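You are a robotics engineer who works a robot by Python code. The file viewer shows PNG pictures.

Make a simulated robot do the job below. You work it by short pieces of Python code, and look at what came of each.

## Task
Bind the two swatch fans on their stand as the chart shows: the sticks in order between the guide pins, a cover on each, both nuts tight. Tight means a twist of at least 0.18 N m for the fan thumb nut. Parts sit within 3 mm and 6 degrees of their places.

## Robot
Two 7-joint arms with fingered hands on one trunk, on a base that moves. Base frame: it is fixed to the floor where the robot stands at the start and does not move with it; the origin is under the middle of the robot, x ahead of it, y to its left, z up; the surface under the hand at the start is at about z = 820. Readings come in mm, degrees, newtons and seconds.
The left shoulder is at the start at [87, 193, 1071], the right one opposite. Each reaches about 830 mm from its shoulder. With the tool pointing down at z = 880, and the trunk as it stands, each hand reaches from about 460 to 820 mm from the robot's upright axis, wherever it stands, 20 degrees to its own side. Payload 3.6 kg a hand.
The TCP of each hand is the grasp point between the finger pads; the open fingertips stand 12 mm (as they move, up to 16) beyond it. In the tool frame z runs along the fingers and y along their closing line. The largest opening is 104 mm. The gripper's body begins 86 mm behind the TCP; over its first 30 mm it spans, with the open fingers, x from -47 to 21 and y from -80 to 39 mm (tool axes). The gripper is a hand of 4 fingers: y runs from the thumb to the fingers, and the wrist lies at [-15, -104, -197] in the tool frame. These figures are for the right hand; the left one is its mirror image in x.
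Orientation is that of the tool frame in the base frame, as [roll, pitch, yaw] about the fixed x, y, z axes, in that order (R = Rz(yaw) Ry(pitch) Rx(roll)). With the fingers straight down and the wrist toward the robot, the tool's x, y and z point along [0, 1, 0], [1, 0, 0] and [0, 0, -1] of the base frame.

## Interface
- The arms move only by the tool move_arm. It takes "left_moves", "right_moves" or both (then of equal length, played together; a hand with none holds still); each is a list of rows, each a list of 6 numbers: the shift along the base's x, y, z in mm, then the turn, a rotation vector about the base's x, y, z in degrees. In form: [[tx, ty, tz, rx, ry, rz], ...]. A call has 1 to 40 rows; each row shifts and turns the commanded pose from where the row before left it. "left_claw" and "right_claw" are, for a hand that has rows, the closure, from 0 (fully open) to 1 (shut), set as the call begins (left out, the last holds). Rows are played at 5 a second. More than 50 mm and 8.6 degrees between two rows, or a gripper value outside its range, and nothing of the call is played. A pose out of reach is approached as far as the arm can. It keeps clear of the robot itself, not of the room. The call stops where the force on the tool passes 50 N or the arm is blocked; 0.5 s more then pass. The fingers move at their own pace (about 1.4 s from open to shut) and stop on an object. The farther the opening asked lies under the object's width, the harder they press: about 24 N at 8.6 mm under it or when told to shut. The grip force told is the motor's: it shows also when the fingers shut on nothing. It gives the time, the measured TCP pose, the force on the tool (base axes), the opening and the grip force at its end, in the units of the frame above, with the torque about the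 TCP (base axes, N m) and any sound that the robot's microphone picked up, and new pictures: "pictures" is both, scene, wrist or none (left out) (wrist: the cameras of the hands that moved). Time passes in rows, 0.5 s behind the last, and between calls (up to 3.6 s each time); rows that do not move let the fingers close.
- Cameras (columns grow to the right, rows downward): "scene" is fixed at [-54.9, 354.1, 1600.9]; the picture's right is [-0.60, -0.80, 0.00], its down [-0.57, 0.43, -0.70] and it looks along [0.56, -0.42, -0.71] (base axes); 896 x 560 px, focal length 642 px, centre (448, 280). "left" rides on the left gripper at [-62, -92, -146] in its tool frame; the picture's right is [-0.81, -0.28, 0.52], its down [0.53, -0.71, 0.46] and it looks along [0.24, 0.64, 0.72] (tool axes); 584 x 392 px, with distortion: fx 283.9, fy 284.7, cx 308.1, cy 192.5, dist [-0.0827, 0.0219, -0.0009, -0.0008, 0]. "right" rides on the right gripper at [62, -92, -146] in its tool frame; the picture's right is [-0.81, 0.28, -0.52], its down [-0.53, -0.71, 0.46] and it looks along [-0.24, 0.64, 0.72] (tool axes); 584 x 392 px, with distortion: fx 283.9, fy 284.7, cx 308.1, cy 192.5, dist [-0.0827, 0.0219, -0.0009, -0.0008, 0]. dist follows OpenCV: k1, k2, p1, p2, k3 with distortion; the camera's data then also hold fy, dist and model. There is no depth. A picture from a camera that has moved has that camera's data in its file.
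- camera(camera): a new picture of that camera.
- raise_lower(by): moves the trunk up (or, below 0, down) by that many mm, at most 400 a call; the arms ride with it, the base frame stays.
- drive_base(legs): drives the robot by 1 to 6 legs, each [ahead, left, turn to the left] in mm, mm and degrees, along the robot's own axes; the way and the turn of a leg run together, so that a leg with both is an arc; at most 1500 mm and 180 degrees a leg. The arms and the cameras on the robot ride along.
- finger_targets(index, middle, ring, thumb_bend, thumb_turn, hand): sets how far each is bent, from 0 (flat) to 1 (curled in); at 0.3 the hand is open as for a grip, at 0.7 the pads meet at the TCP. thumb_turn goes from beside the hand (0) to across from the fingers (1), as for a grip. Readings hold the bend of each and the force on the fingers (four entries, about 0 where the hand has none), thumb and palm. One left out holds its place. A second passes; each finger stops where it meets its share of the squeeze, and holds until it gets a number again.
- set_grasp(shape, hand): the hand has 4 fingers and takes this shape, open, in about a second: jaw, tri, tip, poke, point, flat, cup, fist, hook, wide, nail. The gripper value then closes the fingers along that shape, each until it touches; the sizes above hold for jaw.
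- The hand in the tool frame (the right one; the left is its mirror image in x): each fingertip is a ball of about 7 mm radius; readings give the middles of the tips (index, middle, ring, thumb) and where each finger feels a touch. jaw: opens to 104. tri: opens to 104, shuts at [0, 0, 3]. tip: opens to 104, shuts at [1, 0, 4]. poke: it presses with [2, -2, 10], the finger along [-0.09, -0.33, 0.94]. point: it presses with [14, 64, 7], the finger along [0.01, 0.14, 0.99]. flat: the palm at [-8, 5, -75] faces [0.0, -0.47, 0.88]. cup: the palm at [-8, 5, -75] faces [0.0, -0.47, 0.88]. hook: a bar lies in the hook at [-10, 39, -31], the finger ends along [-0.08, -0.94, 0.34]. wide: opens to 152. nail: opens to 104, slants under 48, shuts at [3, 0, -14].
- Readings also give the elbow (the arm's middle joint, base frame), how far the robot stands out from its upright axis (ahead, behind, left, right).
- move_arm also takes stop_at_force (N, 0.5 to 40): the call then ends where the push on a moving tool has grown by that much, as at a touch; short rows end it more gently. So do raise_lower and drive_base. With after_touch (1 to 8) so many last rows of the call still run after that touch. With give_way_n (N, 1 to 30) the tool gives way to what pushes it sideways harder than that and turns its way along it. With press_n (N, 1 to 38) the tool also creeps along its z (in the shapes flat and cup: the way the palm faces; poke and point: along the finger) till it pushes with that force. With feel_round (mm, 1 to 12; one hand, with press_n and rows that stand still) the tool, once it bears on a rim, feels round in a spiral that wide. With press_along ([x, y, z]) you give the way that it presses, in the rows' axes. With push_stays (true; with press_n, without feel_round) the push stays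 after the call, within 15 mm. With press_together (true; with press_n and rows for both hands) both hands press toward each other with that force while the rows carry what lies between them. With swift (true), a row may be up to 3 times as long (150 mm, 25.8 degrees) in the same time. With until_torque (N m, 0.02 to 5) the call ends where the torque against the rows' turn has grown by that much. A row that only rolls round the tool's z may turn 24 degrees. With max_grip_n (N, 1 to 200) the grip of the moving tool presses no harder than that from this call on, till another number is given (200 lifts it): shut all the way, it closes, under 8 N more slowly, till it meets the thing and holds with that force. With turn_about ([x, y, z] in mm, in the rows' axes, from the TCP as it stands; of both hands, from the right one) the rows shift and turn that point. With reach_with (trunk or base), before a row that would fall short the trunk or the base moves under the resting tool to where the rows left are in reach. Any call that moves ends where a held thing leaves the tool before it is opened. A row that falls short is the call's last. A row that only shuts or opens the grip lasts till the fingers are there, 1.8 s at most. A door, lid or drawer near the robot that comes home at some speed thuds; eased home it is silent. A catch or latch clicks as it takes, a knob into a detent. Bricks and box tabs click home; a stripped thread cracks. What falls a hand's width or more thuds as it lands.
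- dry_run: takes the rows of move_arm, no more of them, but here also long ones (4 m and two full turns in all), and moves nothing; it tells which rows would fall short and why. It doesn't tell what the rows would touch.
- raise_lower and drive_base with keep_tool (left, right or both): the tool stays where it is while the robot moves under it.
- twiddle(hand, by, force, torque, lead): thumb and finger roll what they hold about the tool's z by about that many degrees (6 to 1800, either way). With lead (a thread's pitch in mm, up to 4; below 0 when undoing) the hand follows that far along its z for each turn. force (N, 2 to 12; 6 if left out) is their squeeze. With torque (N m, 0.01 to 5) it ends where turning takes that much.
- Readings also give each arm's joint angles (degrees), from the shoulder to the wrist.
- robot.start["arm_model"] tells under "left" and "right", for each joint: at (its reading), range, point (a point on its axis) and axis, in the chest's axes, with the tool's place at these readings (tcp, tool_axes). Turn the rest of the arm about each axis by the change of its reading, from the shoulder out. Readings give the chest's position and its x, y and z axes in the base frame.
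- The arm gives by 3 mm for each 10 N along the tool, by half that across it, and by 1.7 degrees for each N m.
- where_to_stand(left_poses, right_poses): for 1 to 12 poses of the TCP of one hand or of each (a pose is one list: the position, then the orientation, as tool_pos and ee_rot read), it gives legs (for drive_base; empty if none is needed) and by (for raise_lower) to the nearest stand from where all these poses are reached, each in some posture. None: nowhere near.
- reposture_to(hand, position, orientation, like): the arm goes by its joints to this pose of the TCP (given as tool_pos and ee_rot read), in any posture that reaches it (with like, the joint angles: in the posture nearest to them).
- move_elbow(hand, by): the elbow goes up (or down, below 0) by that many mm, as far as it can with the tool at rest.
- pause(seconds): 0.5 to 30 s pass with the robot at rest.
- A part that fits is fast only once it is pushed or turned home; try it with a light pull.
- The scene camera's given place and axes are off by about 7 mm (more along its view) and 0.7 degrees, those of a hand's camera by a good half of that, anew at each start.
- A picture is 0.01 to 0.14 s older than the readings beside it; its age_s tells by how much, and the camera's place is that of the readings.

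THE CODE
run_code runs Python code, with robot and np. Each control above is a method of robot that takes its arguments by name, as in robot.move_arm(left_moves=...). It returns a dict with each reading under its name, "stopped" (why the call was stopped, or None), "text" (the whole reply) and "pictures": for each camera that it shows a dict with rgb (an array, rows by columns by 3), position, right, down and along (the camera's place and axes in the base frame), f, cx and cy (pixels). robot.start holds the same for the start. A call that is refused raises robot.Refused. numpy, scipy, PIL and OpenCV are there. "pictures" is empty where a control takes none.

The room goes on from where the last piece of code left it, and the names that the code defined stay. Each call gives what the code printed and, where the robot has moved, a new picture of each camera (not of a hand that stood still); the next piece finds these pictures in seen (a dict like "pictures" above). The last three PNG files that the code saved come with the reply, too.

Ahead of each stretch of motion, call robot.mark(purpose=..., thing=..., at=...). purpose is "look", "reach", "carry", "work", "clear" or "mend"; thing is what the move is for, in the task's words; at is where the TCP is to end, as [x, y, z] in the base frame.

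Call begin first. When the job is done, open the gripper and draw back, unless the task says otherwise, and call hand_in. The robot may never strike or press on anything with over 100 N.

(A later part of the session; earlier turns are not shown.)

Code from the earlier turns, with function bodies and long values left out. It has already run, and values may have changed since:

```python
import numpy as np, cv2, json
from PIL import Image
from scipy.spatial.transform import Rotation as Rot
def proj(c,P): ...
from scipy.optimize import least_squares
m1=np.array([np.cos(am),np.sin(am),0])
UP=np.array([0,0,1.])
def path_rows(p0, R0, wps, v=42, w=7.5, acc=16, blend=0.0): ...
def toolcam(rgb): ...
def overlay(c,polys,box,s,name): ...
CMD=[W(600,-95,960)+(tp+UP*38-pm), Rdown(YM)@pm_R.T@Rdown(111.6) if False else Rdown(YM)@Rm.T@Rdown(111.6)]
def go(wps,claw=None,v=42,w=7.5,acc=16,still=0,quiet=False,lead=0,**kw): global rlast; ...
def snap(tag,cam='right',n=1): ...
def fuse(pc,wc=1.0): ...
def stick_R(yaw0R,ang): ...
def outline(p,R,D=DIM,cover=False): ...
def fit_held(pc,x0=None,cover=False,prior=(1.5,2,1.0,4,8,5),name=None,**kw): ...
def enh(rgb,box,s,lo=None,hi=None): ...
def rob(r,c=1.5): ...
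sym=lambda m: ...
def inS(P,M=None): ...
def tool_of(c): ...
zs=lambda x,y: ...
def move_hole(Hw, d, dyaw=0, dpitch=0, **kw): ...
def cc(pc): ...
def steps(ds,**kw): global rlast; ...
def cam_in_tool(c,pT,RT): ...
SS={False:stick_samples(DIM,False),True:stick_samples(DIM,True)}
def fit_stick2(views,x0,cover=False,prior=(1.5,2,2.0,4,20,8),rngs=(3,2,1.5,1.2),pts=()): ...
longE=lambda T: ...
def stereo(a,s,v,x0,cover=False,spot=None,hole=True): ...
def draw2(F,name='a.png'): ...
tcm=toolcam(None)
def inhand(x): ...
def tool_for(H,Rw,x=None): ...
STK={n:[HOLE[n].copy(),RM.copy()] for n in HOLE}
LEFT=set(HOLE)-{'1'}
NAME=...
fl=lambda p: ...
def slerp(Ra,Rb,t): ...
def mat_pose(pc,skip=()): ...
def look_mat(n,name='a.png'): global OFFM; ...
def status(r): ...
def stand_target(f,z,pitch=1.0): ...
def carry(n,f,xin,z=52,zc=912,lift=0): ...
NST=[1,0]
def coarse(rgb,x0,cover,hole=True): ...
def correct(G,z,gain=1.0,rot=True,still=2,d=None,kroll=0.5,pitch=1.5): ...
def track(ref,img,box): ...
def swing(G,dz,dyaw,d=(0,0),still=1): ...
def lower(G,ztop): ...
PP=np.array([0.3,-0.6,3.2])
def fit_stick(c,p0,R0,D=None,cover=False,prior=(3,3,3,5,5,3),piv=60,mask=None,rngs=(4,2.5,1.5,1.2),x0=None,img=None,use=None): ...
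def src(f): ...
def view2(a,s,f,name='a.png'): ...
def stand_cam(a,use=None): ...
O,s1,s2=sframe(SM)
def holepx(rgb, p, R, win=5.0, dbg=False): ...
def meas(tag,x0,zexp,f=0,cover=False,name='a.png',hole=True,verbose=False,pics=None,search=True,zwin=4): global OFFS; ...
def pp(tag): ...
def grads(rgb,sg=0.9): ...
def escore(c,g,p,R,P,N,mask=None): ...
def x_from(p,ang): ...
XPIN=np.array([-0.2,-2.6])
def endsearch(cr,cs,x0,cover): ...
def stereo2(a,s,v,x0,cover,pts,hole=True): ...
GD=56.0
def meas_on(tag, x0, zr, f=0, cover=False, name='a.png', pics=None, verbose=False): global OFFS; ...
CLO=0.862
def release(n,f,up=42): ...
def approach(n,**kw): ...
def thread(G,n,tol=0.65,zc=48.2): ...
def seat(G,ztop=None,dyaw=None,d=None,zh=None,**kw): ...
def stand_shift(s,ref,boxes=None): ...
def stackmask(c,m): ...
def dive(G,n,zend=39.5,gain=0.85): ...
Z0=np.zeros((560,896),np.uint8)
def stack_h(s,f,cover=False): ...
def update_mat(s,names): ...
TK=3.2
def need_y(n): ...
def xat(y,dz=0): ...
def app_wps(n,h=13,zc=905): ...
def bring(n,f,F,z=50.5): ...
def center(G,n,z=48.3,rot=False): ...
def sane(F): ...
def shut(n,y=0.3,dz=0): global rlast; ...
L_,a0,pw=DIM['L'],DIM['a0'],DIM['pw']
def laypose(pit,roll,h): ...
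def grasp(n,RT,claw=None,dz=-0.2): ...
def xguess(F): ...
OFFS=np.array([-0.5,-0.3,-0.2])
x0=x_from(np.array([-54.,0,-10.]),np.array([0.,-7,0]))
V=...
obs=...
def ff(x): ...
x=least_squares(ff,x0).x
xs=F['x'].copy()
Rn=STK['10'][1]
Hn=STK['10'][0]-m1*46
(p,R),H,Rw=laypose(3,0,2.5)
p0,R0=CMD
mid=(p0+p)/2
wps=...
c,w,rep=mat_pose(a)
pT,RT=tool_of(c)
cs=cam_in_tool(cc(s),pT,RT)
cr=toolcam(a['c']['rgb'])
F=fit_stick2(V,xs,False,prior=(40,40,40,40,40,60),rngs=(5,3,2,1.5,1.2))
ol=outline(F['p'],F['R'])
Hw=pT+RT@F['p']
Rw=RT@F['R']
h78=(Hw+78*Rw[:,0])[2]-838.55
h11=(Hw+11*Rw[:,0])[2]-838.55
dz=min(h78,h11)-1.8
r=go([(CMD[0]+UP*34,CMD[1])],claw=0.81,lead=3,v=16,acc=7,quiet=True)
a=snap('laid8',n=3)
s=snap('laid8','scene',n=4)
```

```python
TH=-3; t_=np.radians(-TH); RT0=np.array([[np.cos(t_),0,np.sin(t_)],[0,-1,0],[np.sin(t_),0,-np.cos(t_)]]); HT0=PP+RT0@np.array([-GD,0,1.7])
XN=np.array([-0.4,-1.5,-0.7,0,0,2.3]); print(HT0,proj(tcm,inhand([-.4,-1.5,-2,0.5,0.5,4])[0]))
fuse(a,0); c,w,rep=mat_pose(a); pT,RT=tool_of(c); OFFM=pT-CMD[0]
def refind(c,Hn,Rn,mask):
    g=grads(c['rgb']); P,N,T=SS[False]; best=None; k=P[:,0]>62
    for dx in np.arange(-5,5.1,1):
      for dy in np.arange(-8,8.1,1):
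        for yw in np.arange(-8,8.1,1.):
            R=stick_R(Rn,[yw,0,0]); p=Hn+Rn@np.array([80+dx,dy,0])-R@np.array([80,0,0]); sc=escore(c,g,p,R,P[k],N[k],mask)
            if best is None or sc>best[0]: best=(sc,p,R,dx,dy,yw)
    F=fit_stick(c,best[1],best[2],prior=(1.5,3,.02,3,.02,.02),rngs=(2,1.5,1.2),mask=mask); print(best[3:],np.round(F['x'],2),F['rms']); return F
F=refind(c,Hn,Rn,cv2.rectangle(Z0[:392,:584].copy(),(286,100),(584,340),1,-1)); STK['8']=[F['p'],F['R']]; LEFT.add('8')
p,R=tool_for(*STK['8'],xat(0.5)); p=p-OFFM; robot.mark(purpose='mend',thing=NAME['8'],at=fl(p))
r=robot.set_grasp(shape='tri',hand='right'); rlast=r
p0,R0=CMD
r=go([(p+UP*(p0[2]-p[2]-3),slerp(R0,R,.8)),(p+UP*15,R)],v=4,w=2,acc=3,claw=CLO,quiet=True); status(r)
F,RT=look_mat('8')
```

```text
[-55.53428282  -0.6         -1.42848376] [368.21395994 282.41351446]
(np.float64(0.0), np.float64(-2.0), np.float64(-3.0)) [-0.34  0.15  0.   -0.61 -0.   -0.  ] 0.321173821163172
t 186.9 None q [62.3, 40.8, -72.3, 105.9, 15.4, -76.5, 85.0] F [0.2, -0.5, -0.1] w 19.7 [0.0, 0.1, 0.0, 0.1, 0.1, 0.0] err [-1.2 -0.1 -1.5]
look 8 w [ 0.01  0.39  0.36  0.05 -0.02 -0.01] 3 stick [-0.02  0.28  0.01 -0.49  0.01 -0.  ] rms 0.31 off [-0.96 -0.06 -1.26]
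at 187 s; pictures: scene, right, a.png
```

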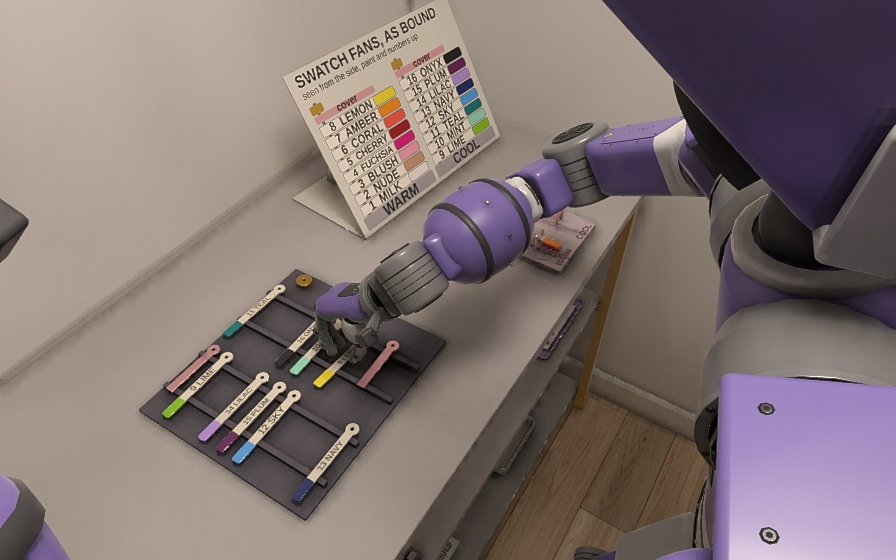

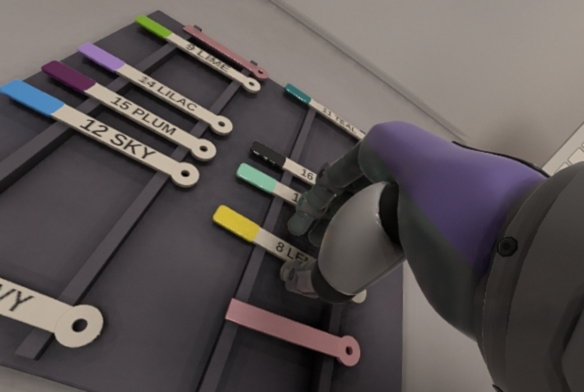

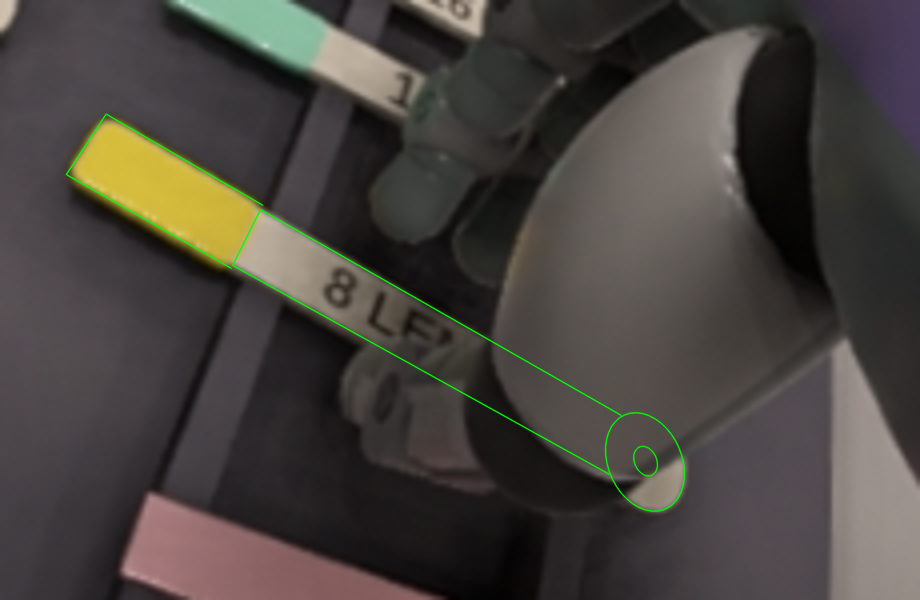

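```python
ZT=-0.8
def grasp(n,RT,claw=None,dz=-0.1):
    y=need_y(n); x=xat(y,dz); R=tool_for(*STK[n],x)[1]; Rc=R@RT.T@CMD[1]; Rc=slerp(R,Rc,0.7)
    P=lambda y_,h:(tool_for(*STK[n],xat(y_,dz))[0]-OFFM+UP*h,Rc)
    wps=[P(y,6),P(y,0)] if y<2.5 else [P(min(y,2.8),5.5),P(max(min(y,2.8),y-2.6),2.7),P(y,0)]
    r=go(wps,v=8 if y<2.5 else 5,acc=5 if y<2.5 else 3,quiet=True,claw=claw); status(r); print('need',round(y,1),r.get('right_touch'))
    for k in range(2):
        a=snap('at'+n,n=3); Fa=fit_held(a,xat(min(y,2.2),dz),cover=n[0]=='c',prior=(2,4,3,4,.3,4)); e=Fa['x'][2]-ZT; print('  depth',np.round(Fa['x'],1),round(Fa['rms'],2))
        if -0.65<e<0.65: break
        r=go([(CMD[0]+UP*float(np.clip(e*.8,-1.5,1.5)),CMD[1])],v=3,acc=3,quiet=True); status(r)
    return shut(n,y,dz)
a,b,F=grasp('8',RT)
```

```text
t 188.1 None q [61.9, 40.1, -73.8, 103.8, 14.1, -74.9, 86.5] F [0.0, 0.3, -0.3] w 13.2 [0.1, 0.0, 0.0, 0.0, 0.0, 0.0] err [-1.1  0.4 -1.4]
need 0.3 None
  depth [-0.2 -0.4 -0.2  0.   0.   2.4] 0.19
t 189.2 None q [61.9, 40.1, -73.8, 103.8, 14.1, -75.0, 86.5] F [0.9, 0.1, -0.3] w 8.7 [4.8, 4.8, 0.0, 0.0, 9.3, 0.1] err [-1.2  0.3 -1.4]
[[9.9, 10.8, 3.7], [-8.5, 10.6, 3.7], [-25.0, -7.2, -60.5], [-0.1, -10.9, 3.3]] [[9.3, 5.9, 4.6], [-9.1, 5.9, 3.1], None, [-0.3, -6.2, 3.2]] 9.4
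at [-0.2 -0.4 -0.1  0.1 -0.   2.4] grip [-0.3 -1.2  0.1  0.6  1.   2.6] [370.3 281.7]
at 189 s; pictures: scene, right, b.png
```

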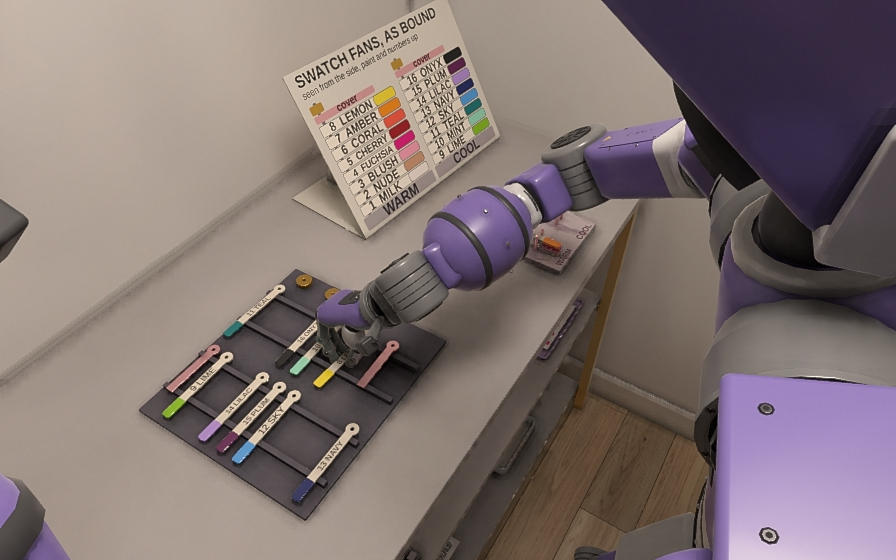

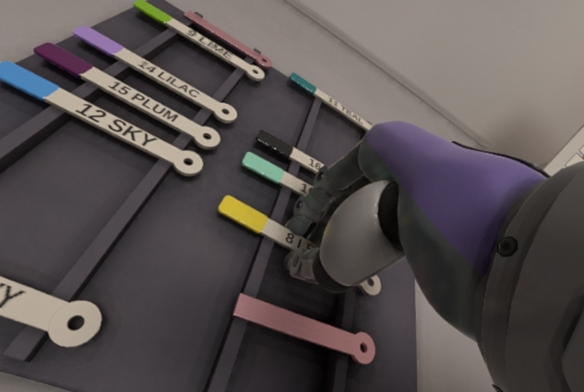

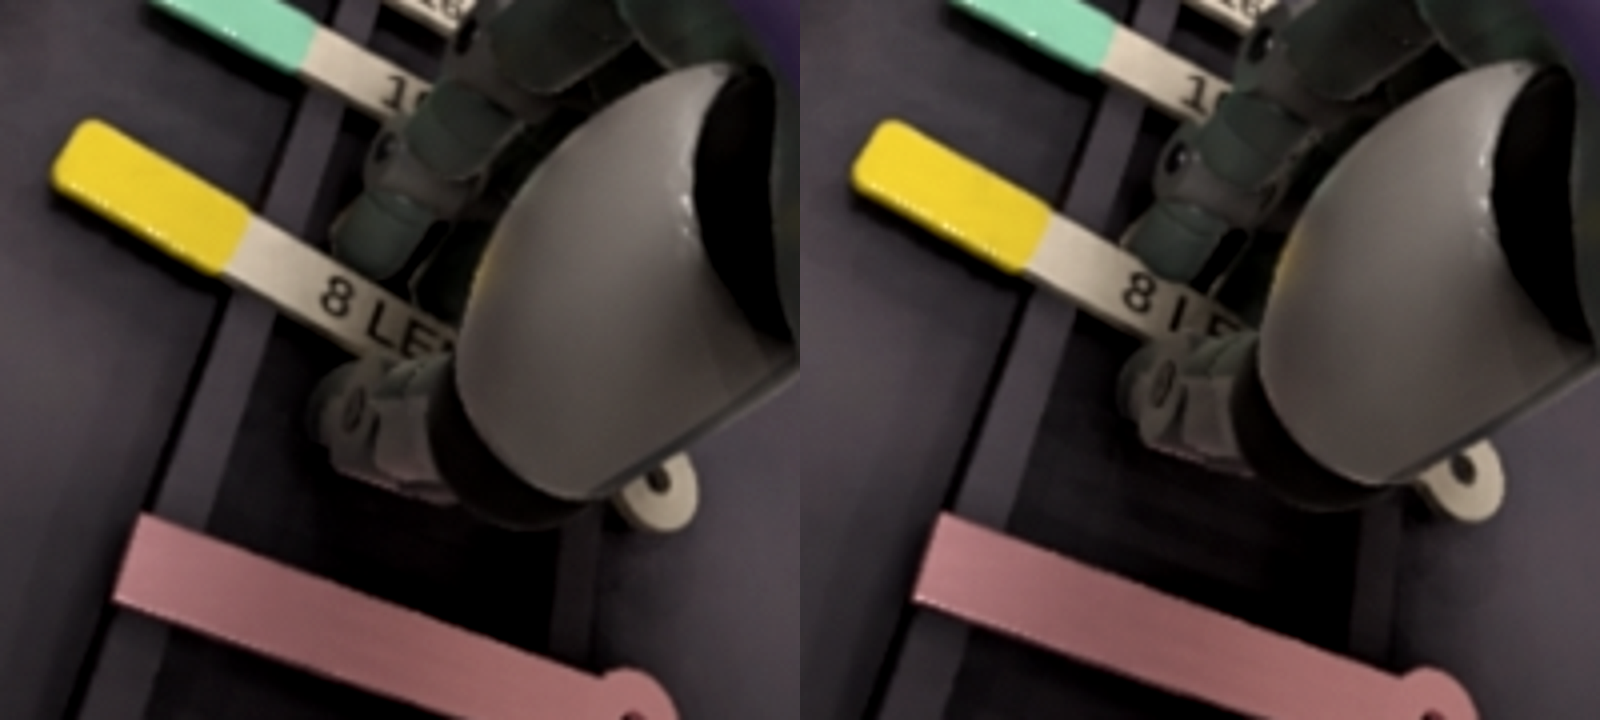

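```python
def liftcheck(n,F,h=20,still=3):
    r=go([(CMD[0]+UP*h,CMD[1])],v=9,acc=5,still=still,quiet=True); status(r); print(r['right_fingertips'],r.get('right_touch'))
    a=snap('lift'+n,n=3); F2=fit_held(a,F['x'],cover=n[0]=='c',prior=(1.5,3,1,4,8,5),rngs=(5,2.5,1.5,1.2),name='a.png')
    print('lift',np.round(F2['x'],1),np.round(proj(tcm,F2['p']),1),round(F2['rms'],2)); return F2
robot.mark(purpose='carry',thing=NAME['8'],at=fl(O-56*s1+UP*33))
F2=liftcheck('8',F)
```

```text
t 190.7 None q [63.1, 41.0, -72.5, 106.7, 16.0, -77.6, 85.4] F [-0.1, 0.2, 0.2] w 8.8 [3.7, 3.2, 0.0, 0.0, 6.9, 0.1] err [-0.9  0.1 -0.4]
[[9.9, 10.8, 3.7], [-8.5, 10.6, 3.7], [-25.2, -4.6, -65.8], [0.3, -11.7, 3.0]] [[9.2, 6.5, 4.2], [-8.7, 6.2, 4.0], None, [0.3, -5.3, 3.4]]
lift [-0.3 -0.6  0.3  1.2 -0.6  2.6] [369.1 282.2] 0.28
at 191 s; pictures: scene, right, a.png
```

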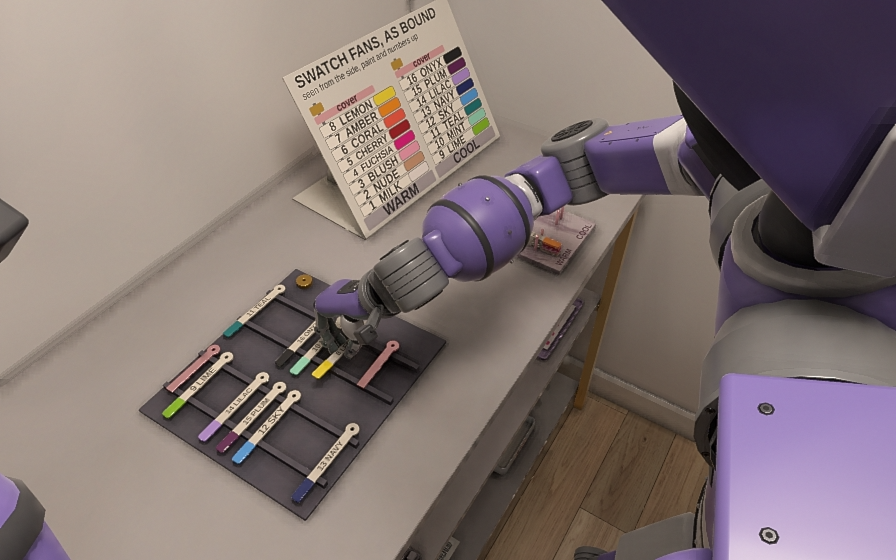

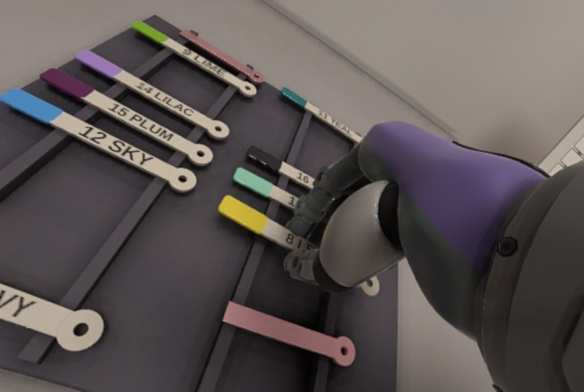

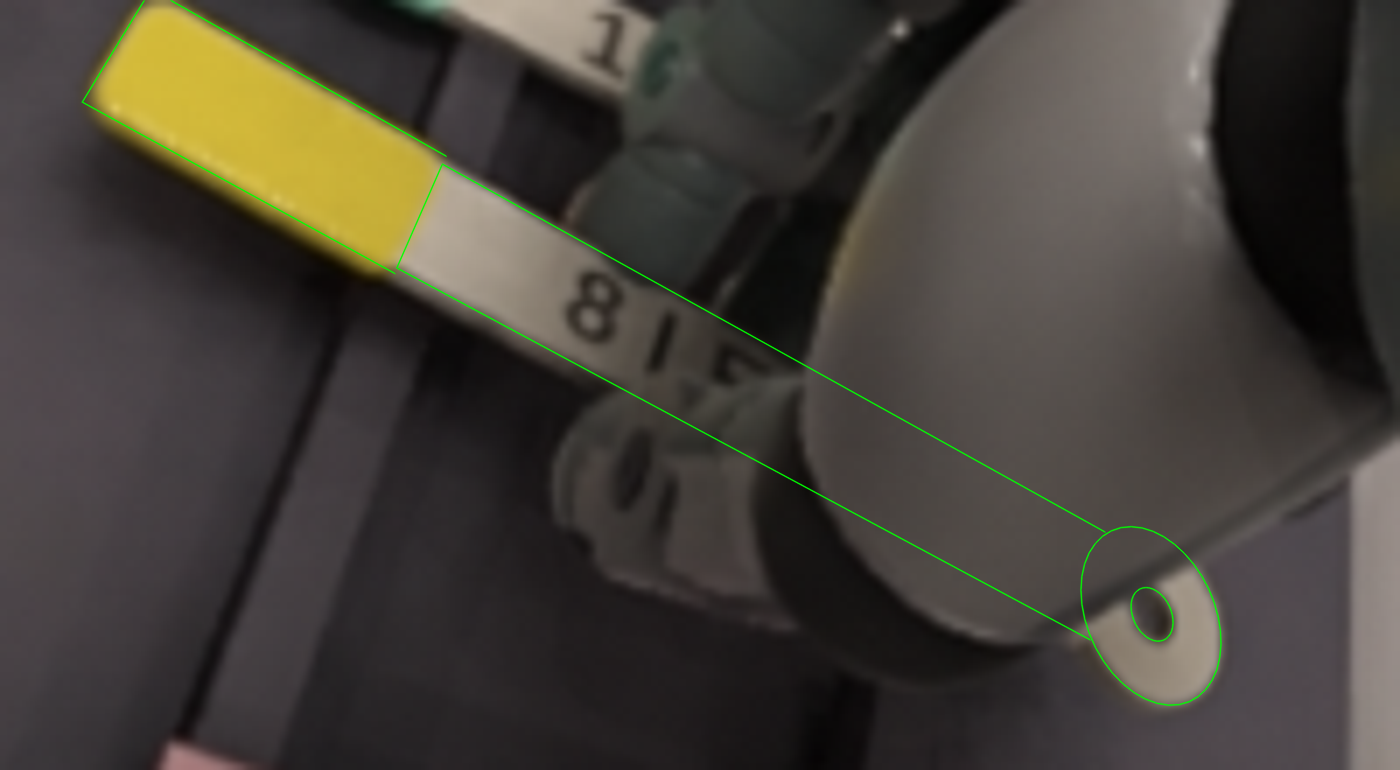

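```python
def xguess(F):
    x=np.array(F['x']); return np.array([x[0]-0.2,x[1]-0.5,x[2]-1.6,x[3],np.clip(x[4],-1.5,1.5)*0.6+0.6,min(x[5]+1.8,5.0)])
def bring(n,f,F,z=50.5,lift=25,mark=True):
    xin=xguess(F); XPIN[:]=xin[1:3]; H,Rw=stand_target(f,z); p,R=tool_for(H,Rw,xin)
    if mark: robot.mark(purpose='carry',thing=NAME[n],at=fl(p-OFFS-UP*(z-max(20,NST[f]*TK+7))))
    r=carry(n,f,xin,z=z,lift=lift); status(r); print(r['right_fingertips'],r.get('right_touch'))
    if r['stopped']: return None
    return meas('hov'+n,xin,z,f,cover=n[0]=='c',search=False,zwin=4.5)
G=bring('8',0,F2,lift=0,mark=False)
```

```text
t 194.6 None q [59.6, 85.5, -77.3, 70.1, 144.5, -69.7, -113.2] F [0.7, 0.0, 0.6] w 8.8 [3.4, 2.9, 0.0, 0.0, 6.4, 0.1] err [-1.1  0.2 -3.9]
[[9.9, 10.8, 3.7], [-8.5, 10.6, 3.7], [-25.2, -4.6, -65.8], [0.4, -10.6, 3.1]] [[8.9, 5.6, 4.5], [-8.8, 5.3, 3.8], None, [0.7, -5.9, 3.4]]
hov8 hole [-1.31 -0.93 47.51] ('tri', [-1.05, -0.92, 47.07], [-0.08, -0.09], 0.74) pins [ 0.3 49.5] ypr [-0.9  1.5  0.4] x [-0.6 -1.3 -1.5  0.4 -0.3  4.8] uh [368.1 283. ] w [-0.43  0.2   0.4  -0.02  0.08 -0.18]
at 195 s; pictures: scene, right, a.png
```

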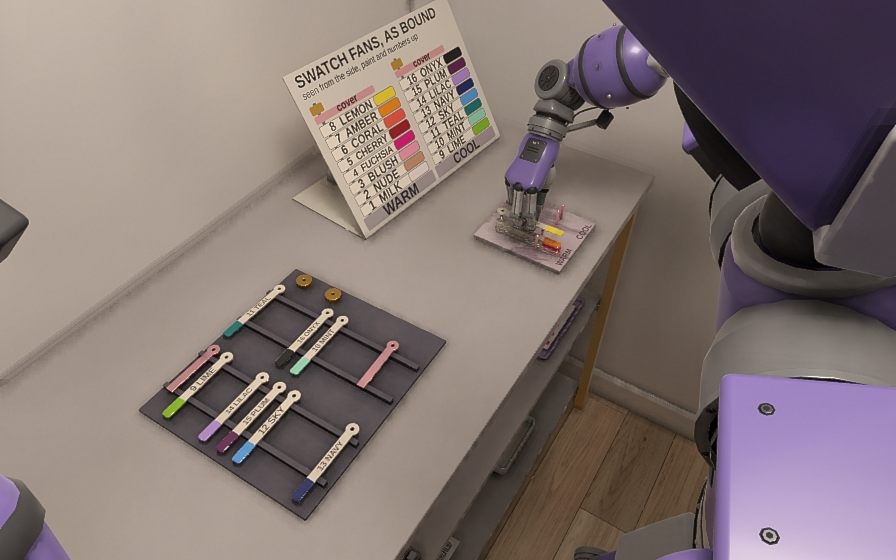

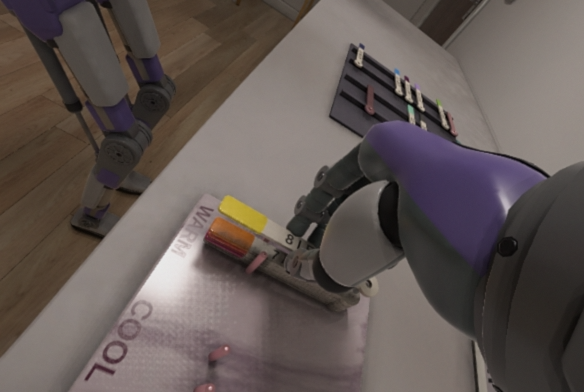

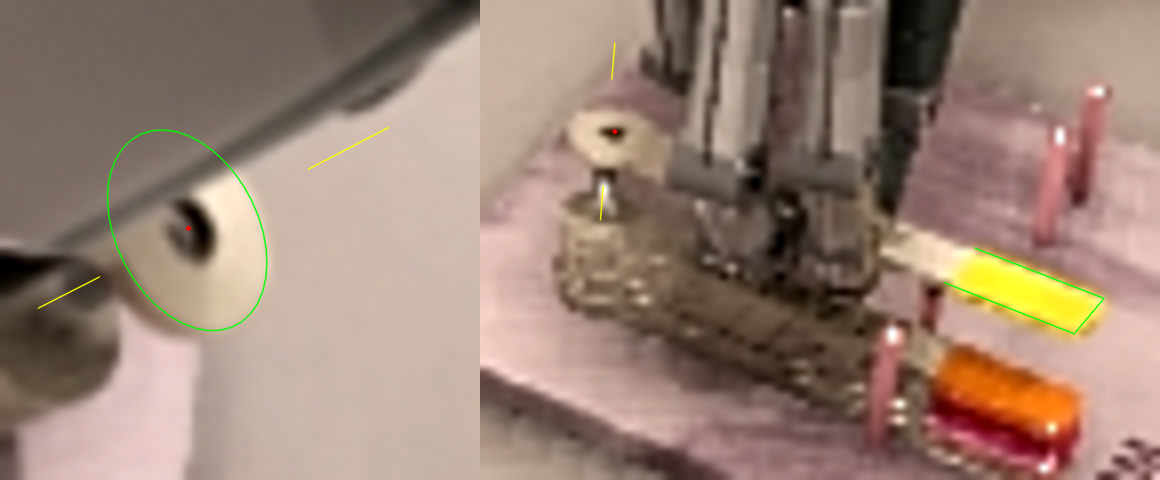

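```python
print(OFFS)
G0=G; G=dive(G,'8',zend=38.8)
```

```text
[-1.74969118 -0.8978591  -2.4796231 ]
t 195.9 None F [-0.3, -0.3, 0.1] err [-0.4  0.4 -2.2] w 8.8 [3.4, 3.0, 0.0, 0.0, 6.4, 0.0]
thr8 z 39.0 hole [-0.44 -0.69 39.79] pins [-0. 42.] ypr [-0.5  1.6  0.6] x [-0.5 -0.8 -0.7  0.7 -0.6  4.9] uh [368.3 283. ] w [-0.74 -0.17 -0.85 -0.01 -0.09 -0.04]
  pitch change -0.3
at 196 s; pictures: scene, right, a.png
```

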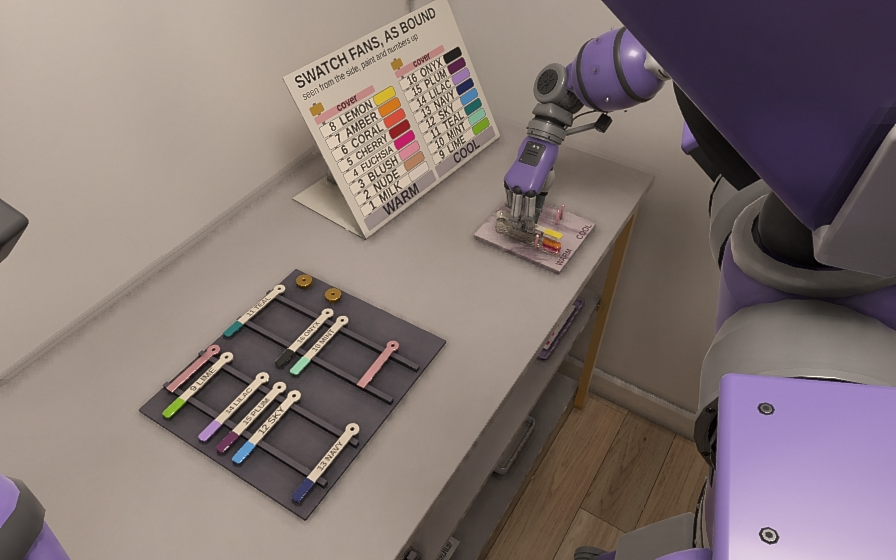

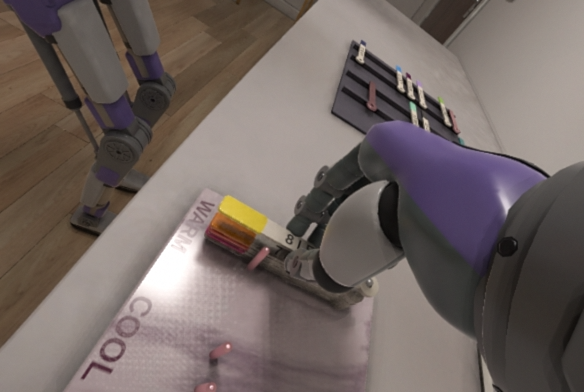

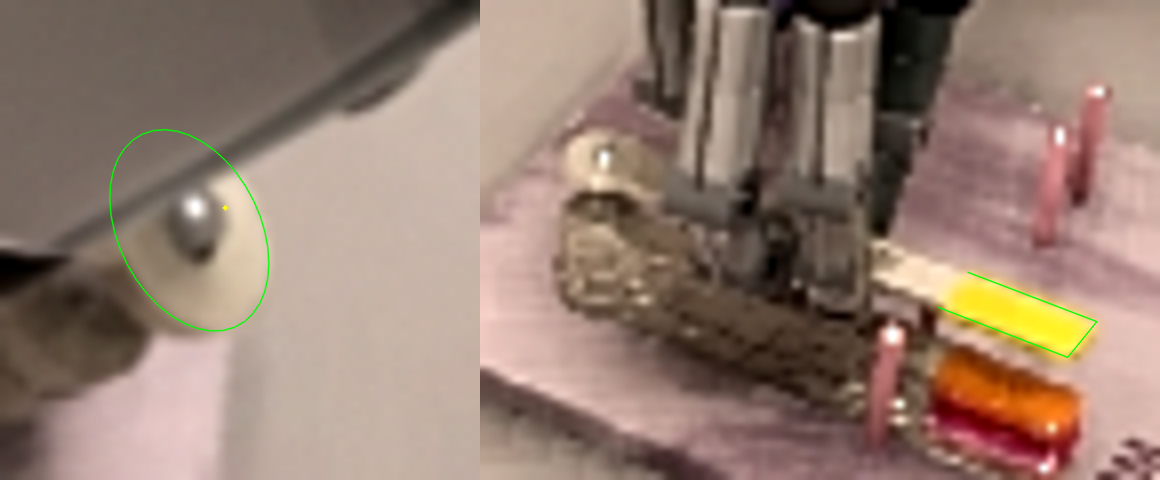

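```python
a,s=seat(G,ztop=28.5)
```

```text
t 197.4 None q [58.1, 82.8, -77.6, 66.7, 145.3, -69.1, -115.4] F [-0.3, 0.8, -0.3] w 7.8 [3.5, 4.4, 0.0, 0.0, 7.3, 0.1] err [-1.3 -0.1 -0.3]
  dyaw 0.18 dz 12.9 [[9.9, 10.8, 3.7], [-7.8, 10.9, 3.3], [-25.2, -4.6, -65.8], [0.2, -11.9, 2.9]] [[8.7, 5.1, 4.6], [-9.2, 6.0, 3.1], None, [0.7, -6.3, 2.3]]
at 197 s; pictures: scene, right, a.png
```

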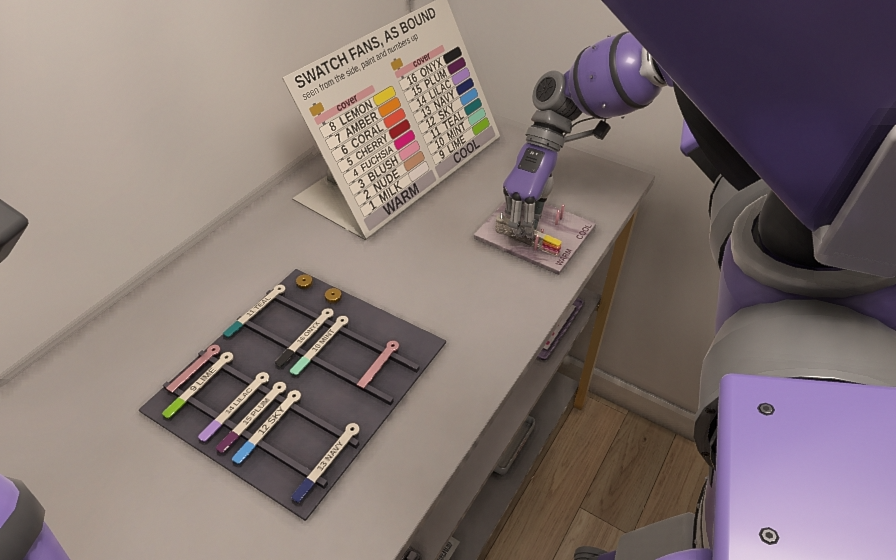

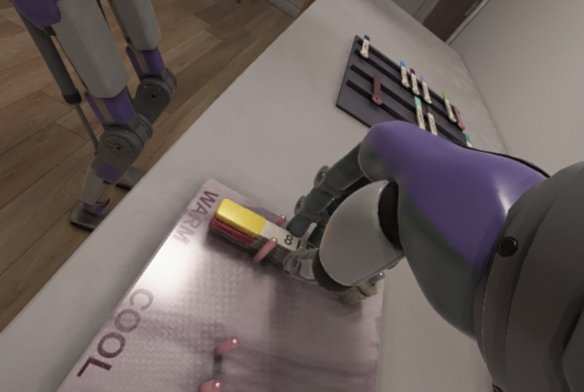

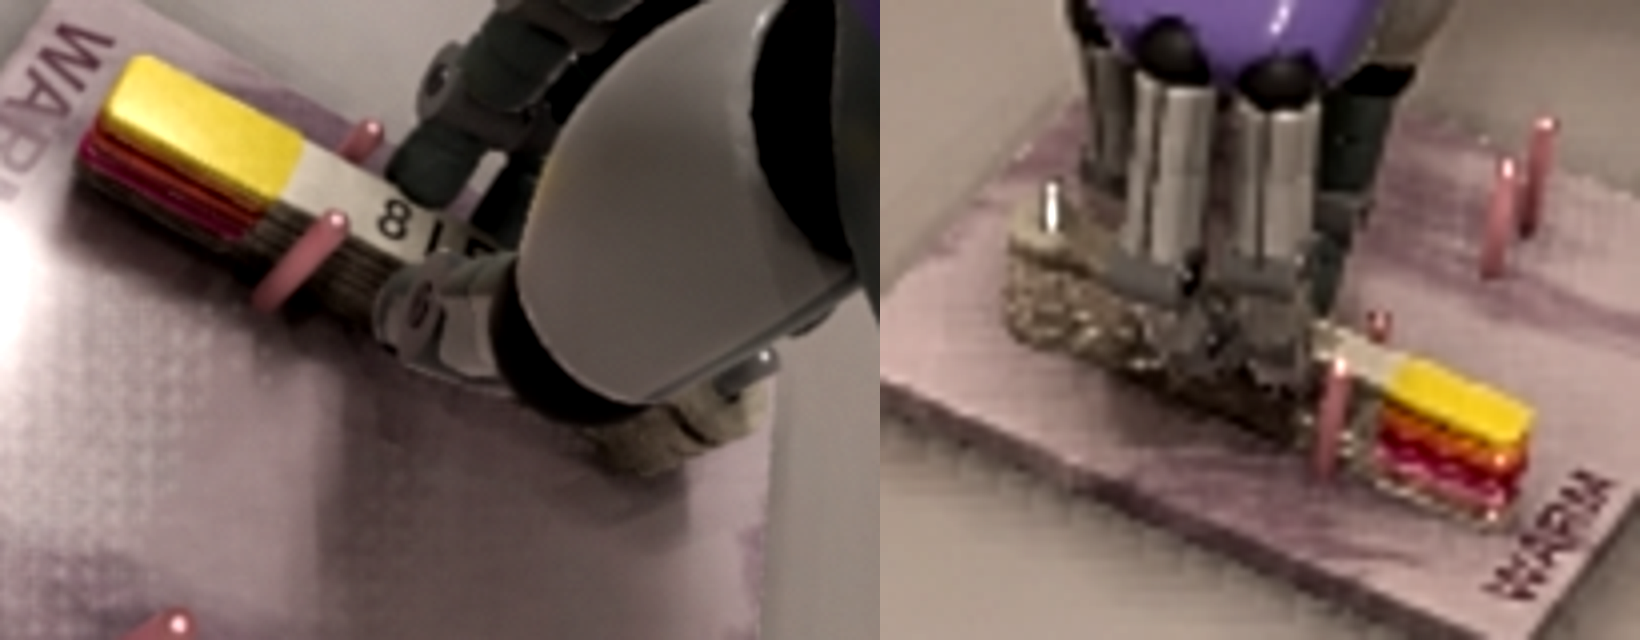

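```python
a,s=release('8',0,up=36)
print(stack_h(s,0)[1:]); update_mat(s,['cR','10','16'])
OFFM=np.array([-0.5,0,-0.8])
r=approach('cR'); F,RT=look_mat('cR')
```

```text
t 199.2 None q [59.9, 87.1, -75.4, 71.9, 143.4, -70.6, -111.1] F [0.0, -0.6, -0.2] w 14.5 [0.1, 0.0, 0.0, 0.0, 0.0, 0.0] err [-0.8  0.2 -1.2]
(array([-0.63,  1.25, 27.68]), array([-100.55,   -1.81,   24.79]))
cR shift [ 0. -0.  0.] yaw -0.0 along m1 470.0
10 shift [ 0.2 -1.3  0. ] yaw 0.7 along m1 565.4
16 shift [-0. -0.  0.] yaw -0.0 along m1 594.1
t 202.7 None q [54.7, 43.4, -69.1, 115.5, 10.7, -78.1, 82.1] F [-0.7, 0.5, 0.2] w 14.5 [0.0, 0.0, 0.0, 0.0, 0.0, 0.1] err [-1.4 -0.2 -0.2]
look cR w [ 0.79  0.32 -0.09 -0.   -0.01 -0.07] 3 stick [-0.24 -0.04  0.01  0.04  0.02  0.  ] rms 0.22 off [-0.9   0.25  0.02]
at 203 s; pictures: scene, right, c.png, a.png
```

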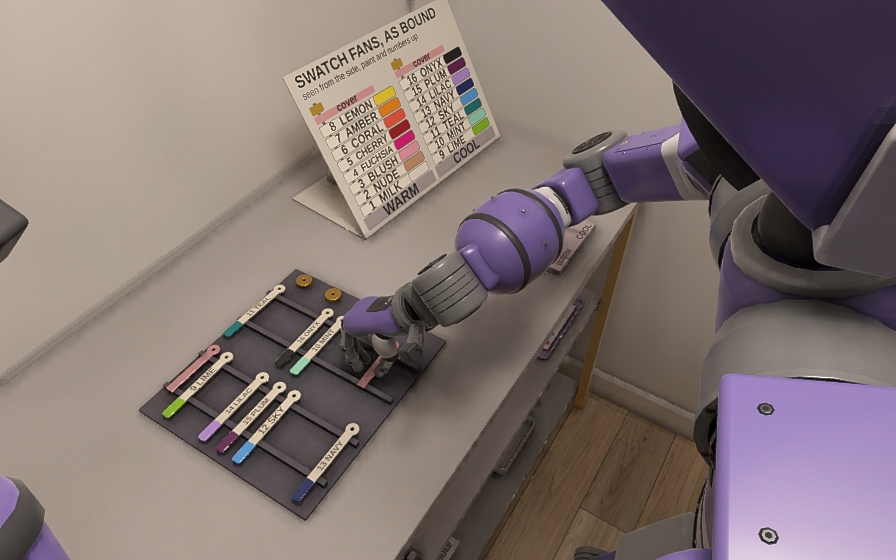

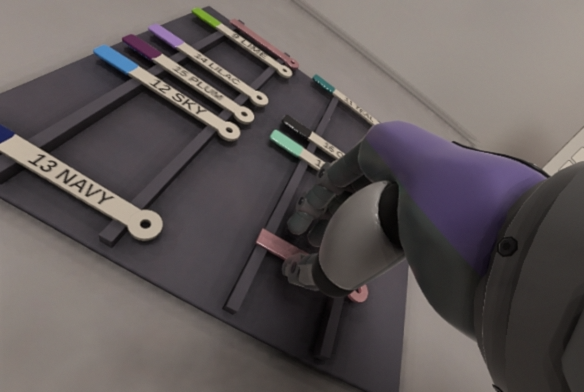

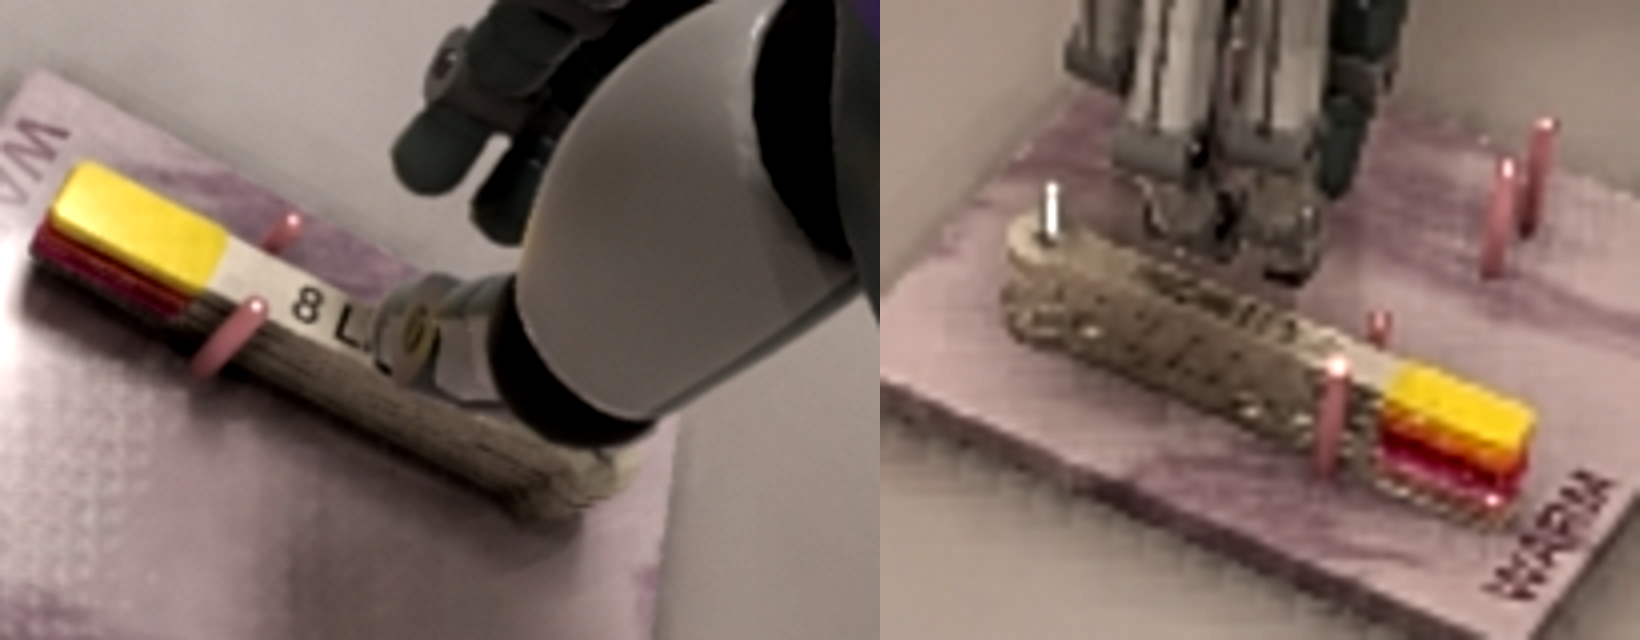

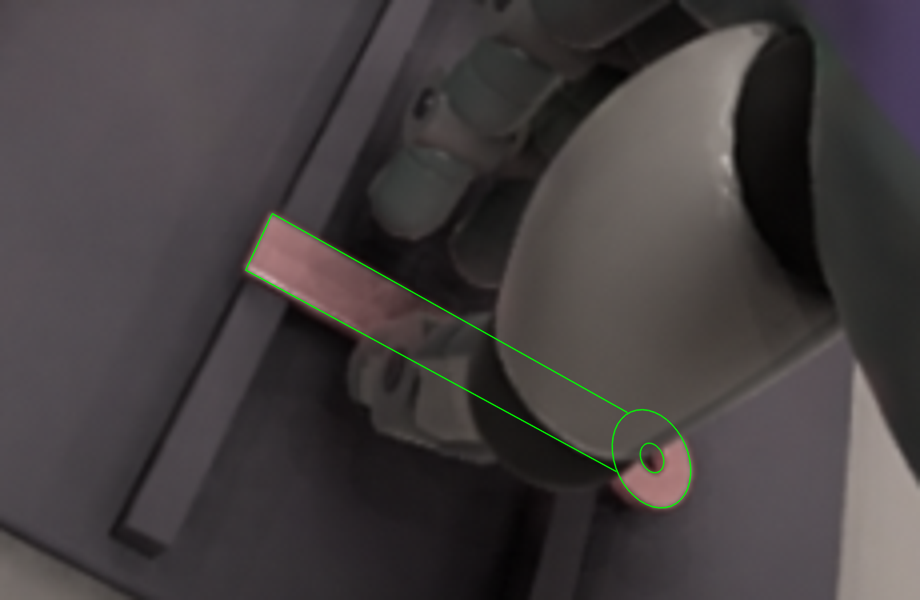

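```python
TK=3.27
def grasp(n,RT,claw=None,dz=-0.1,tol=0.65):
    y=need_y(n); x=xat(y,dz); R=tool_for(*STK[n],x)[1]; Rc=R@RT.T@CMD[1]; Rc=slerp(R,Rc,0.7)
    P=lambda y_,h:(tool_for(*STK[n],xat(y_,dz))[0]-OFFM+UP*h,Rc)
    wps=[P(y,6),P(y,0)] if y<2.5 else [P(min(y,2.8),5.5),P(max(min(y,2.8),y-2.6),2.7),P(y,0)]
    r=go(wps,v=8 if y<2.5 else 5,acc=5 if y<2.5 else 3,quiet=True,claw=claw); status(r); print('need',round(y,1),r.get('right_touch'))
    for k in range(2):
        a=snap('at'+n,n=3); Fa=fit_held(a,xat(min(y,2.2),dz),cover=n[0]=='c',prior=(2,4,3,4,.3,4))
        fuse(a,0); c,w,rep=mat_pose(a,skip=(n,)); pT,RT=tool_of(c); xp=x_from(RT.T@(STK[n][0]-pT),Fa['x'][3:6]); zp=STK[n][0][2]-(pT+RT@(HT0+RT0@np.array([60,0,0])))[2]
        e=(0.7*Fa['x'][2]+0.3*zp if n[0]!='c' else 0.4*Fa['x'][2]+0.6*zp)-ZT; print('  depth',np.round(Fa['x'],1),round(Fa['rms'],2),'by pose',round(zp,1),rep)
        if -tol<e<tol: break
        r=go([(CMD[0]+UP*float(np.clip(e*.8,-1.5,1.5)),CMD[1])],v=3,acc=3,quiet=True); status(r)
    return shut(n,y,dz)
a,b,F=grasp('cR',RT,tol=0.8)
```

```text
t 203.6 None q [53.4, 42.9, -69.6, 113.4, 9.1, -76.1, 82.4] F [-0.4, 0.6, 1.2] w 14.5 [0.0, 0.0, 0.1, 0.0, 0.0, 0.1] err [-2.4  2.5 -1.6]
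need 0.3 None
  depth [ 0.  -0.8  1.7  0.   0.   2.5] 0.09 by pose 0.9 3
t 204.1 None q [53.5, 43.1, -69.4, 113.7, 9.3, -76.2, 82.3] F [-0.5, 0.0, -0.2] w 14.5 [0.0, 0.0, 0.0, 0.0, 0.0, 0.0] err [-0.4 -0.7 -1.8]
  depth [ 0.8 -0.4 -0.5  0.   0.   2.5] 0.08 by pose -1.3 3
t 205.2 None q [53.5, 43.1, -69.4, 113.7, 9.3, -76.2, 82.3] F [-0.5, -0.6, -0.2] w 10.0 [5.3, 5.1, 0.1, 0.0, 10.6, 0.1] err [-0.4 -0.6 -1.8]
[[9.0, 10.8, 4.2], [-9.0, 11.0, 3.2], [-25.5, -6.8, -58.9], [-0.1, -10.6, 1.7]] [[7.7, 6.2, 3.3], [-8.3, 5.8, 2.8], None, [-0.4, -6.5, 2.6]] 12.8
at [ 0.9 -0.3 -0.4  0.1 -0.   2.5] grip [ 0.4 -0.9 -0.1  1.  -0.6  2.9] [367.9 281.8]
at 205 s; pictures: scene, right, b.png
```

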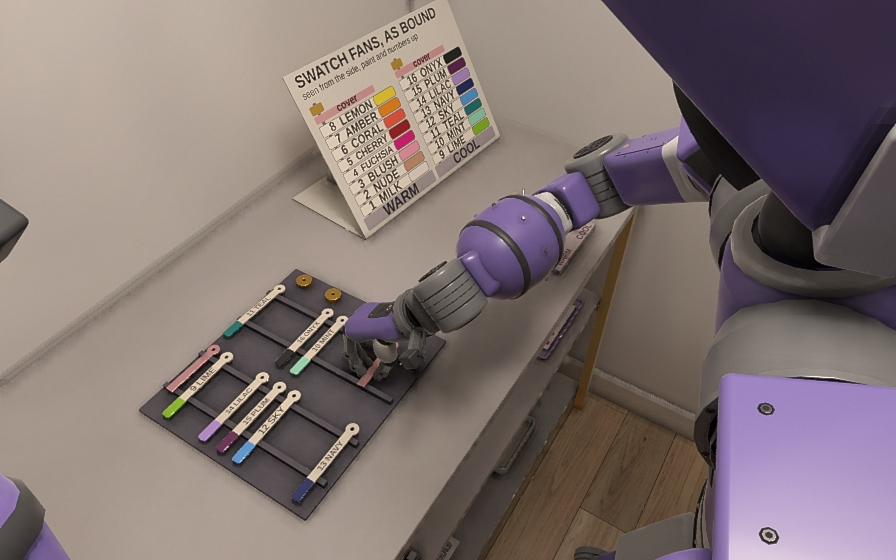

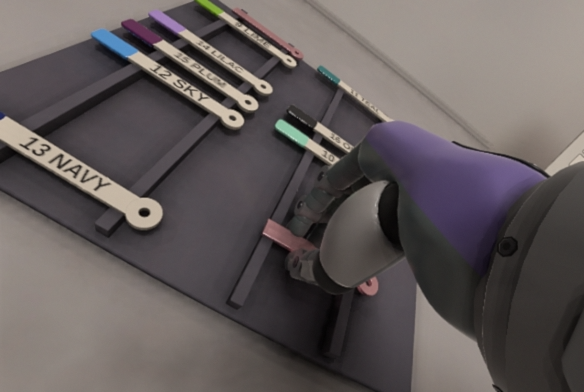

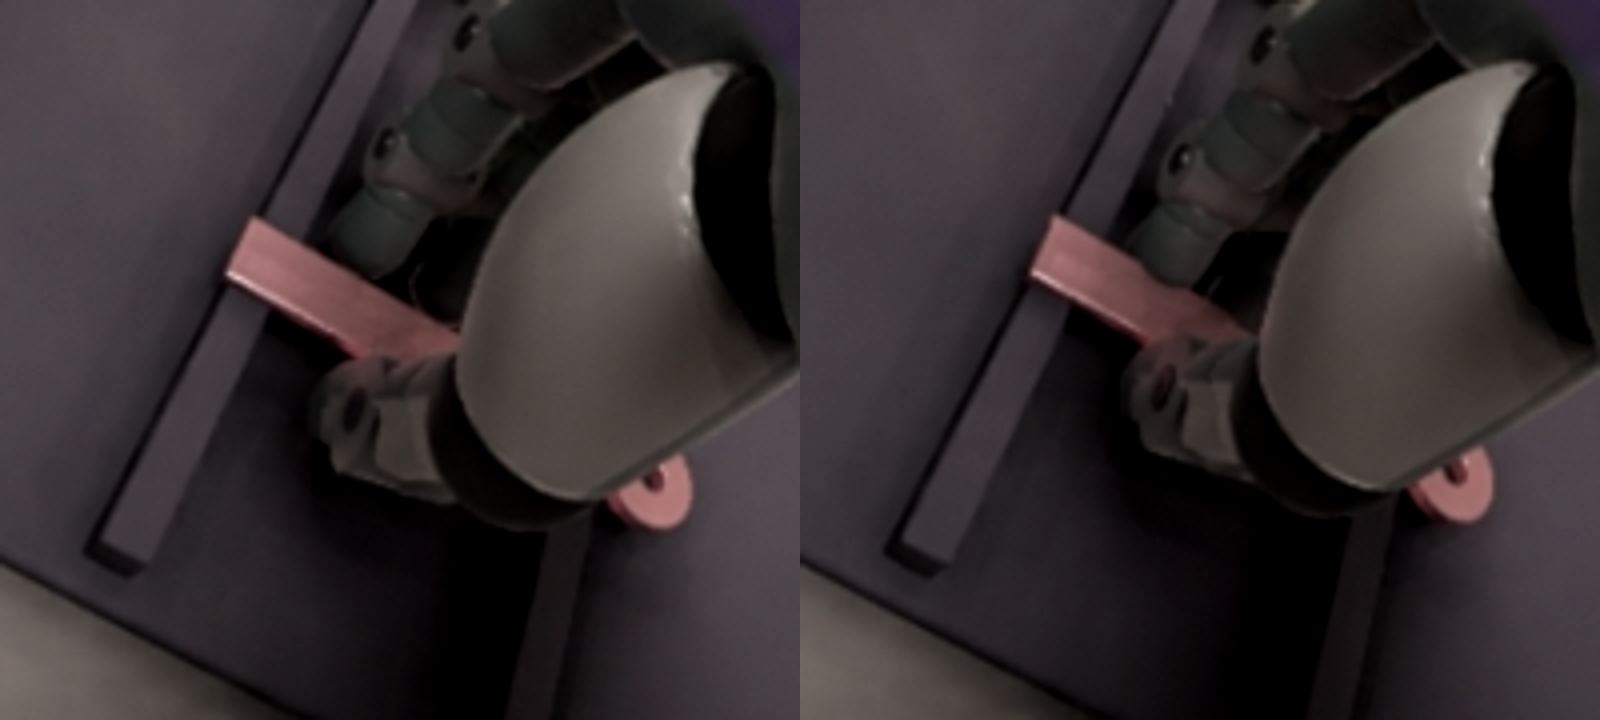

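```python
robot.mark(purpose='carry',thing=NAME['cR'],at=fl(O-56*s1+UP*35))
OFFS=np.array([-1.2,-0.3,-1.0])
F2=liftcheck('cR',F,still=1); Image.open('a.png').save('c.png')
ffo=rlast['right_finger forces']
if abs(F2['x'][4])<3 and F2['x'][5]<7 and min(ffo[0],ffo[1])>2.2: G=bring('cR',0,F2,z=51,lift=0,mark=False)
```

```text
t 206.7 None q [54.6, 43.6, -68.2, 116.4, 11.2, -78.9, 81.4] F [0.3, -1.2, 0.1] w 8.7 [4.2, 4.1, 0.0, 0.1, 8.3, 0.0] err [-1.5 -0.4 -2.1]
[[8.8, 10.4, 4.1], [-9.2, 11.2, 3.5], [-24.9, -3.6, -65.4], [0.0, -11.4, 2.6]] [[8.2, 6.5, 3.1], [-8.7, 5.1, 2.8], None, [0.6, -6.1, 3.1]]
lift [ 0.7 -0.4  0.3  1.  -1.1  3.4] [367.4 282.3] 0.09
t 210.5 None q [54.9, 85.4, -71.8, 69.4, 144.6, -70.8, -113.6] F [1.2, 0.2, 0.0] w 8.9 [3.8, 4.2, 0.0, 0.1, 8.0, 0.1] err [-1.7 -0.4 -2.3]
[[8.8, 10.4, 4.1], [-8.0, 11.1, 2.6], [-24.9, -3.6, -65.4], [0.0, -11.4, 2.6]] [[7.7, 5.9, 3.5], [-8.7, 6.0, 2.9], None, [0.1, -6.2, 2.1]]
hovcR hole [-0.13 -0.6  48.92] ('tri', [-0.48, -0.04, 49.22], [-0.01, -0.01], 0.58) pins [ 1.  50.2] ypr [-1.2  1.  -1.3] x [-0.3 -2.2 -3.5  0.2 -0.1  4. ] uh [366.4 282.6] w [-0.39  0.42  0.56 -0.    0.09 -0.34]
at 211 s; pictures: scene, right, c.png, a.png
```

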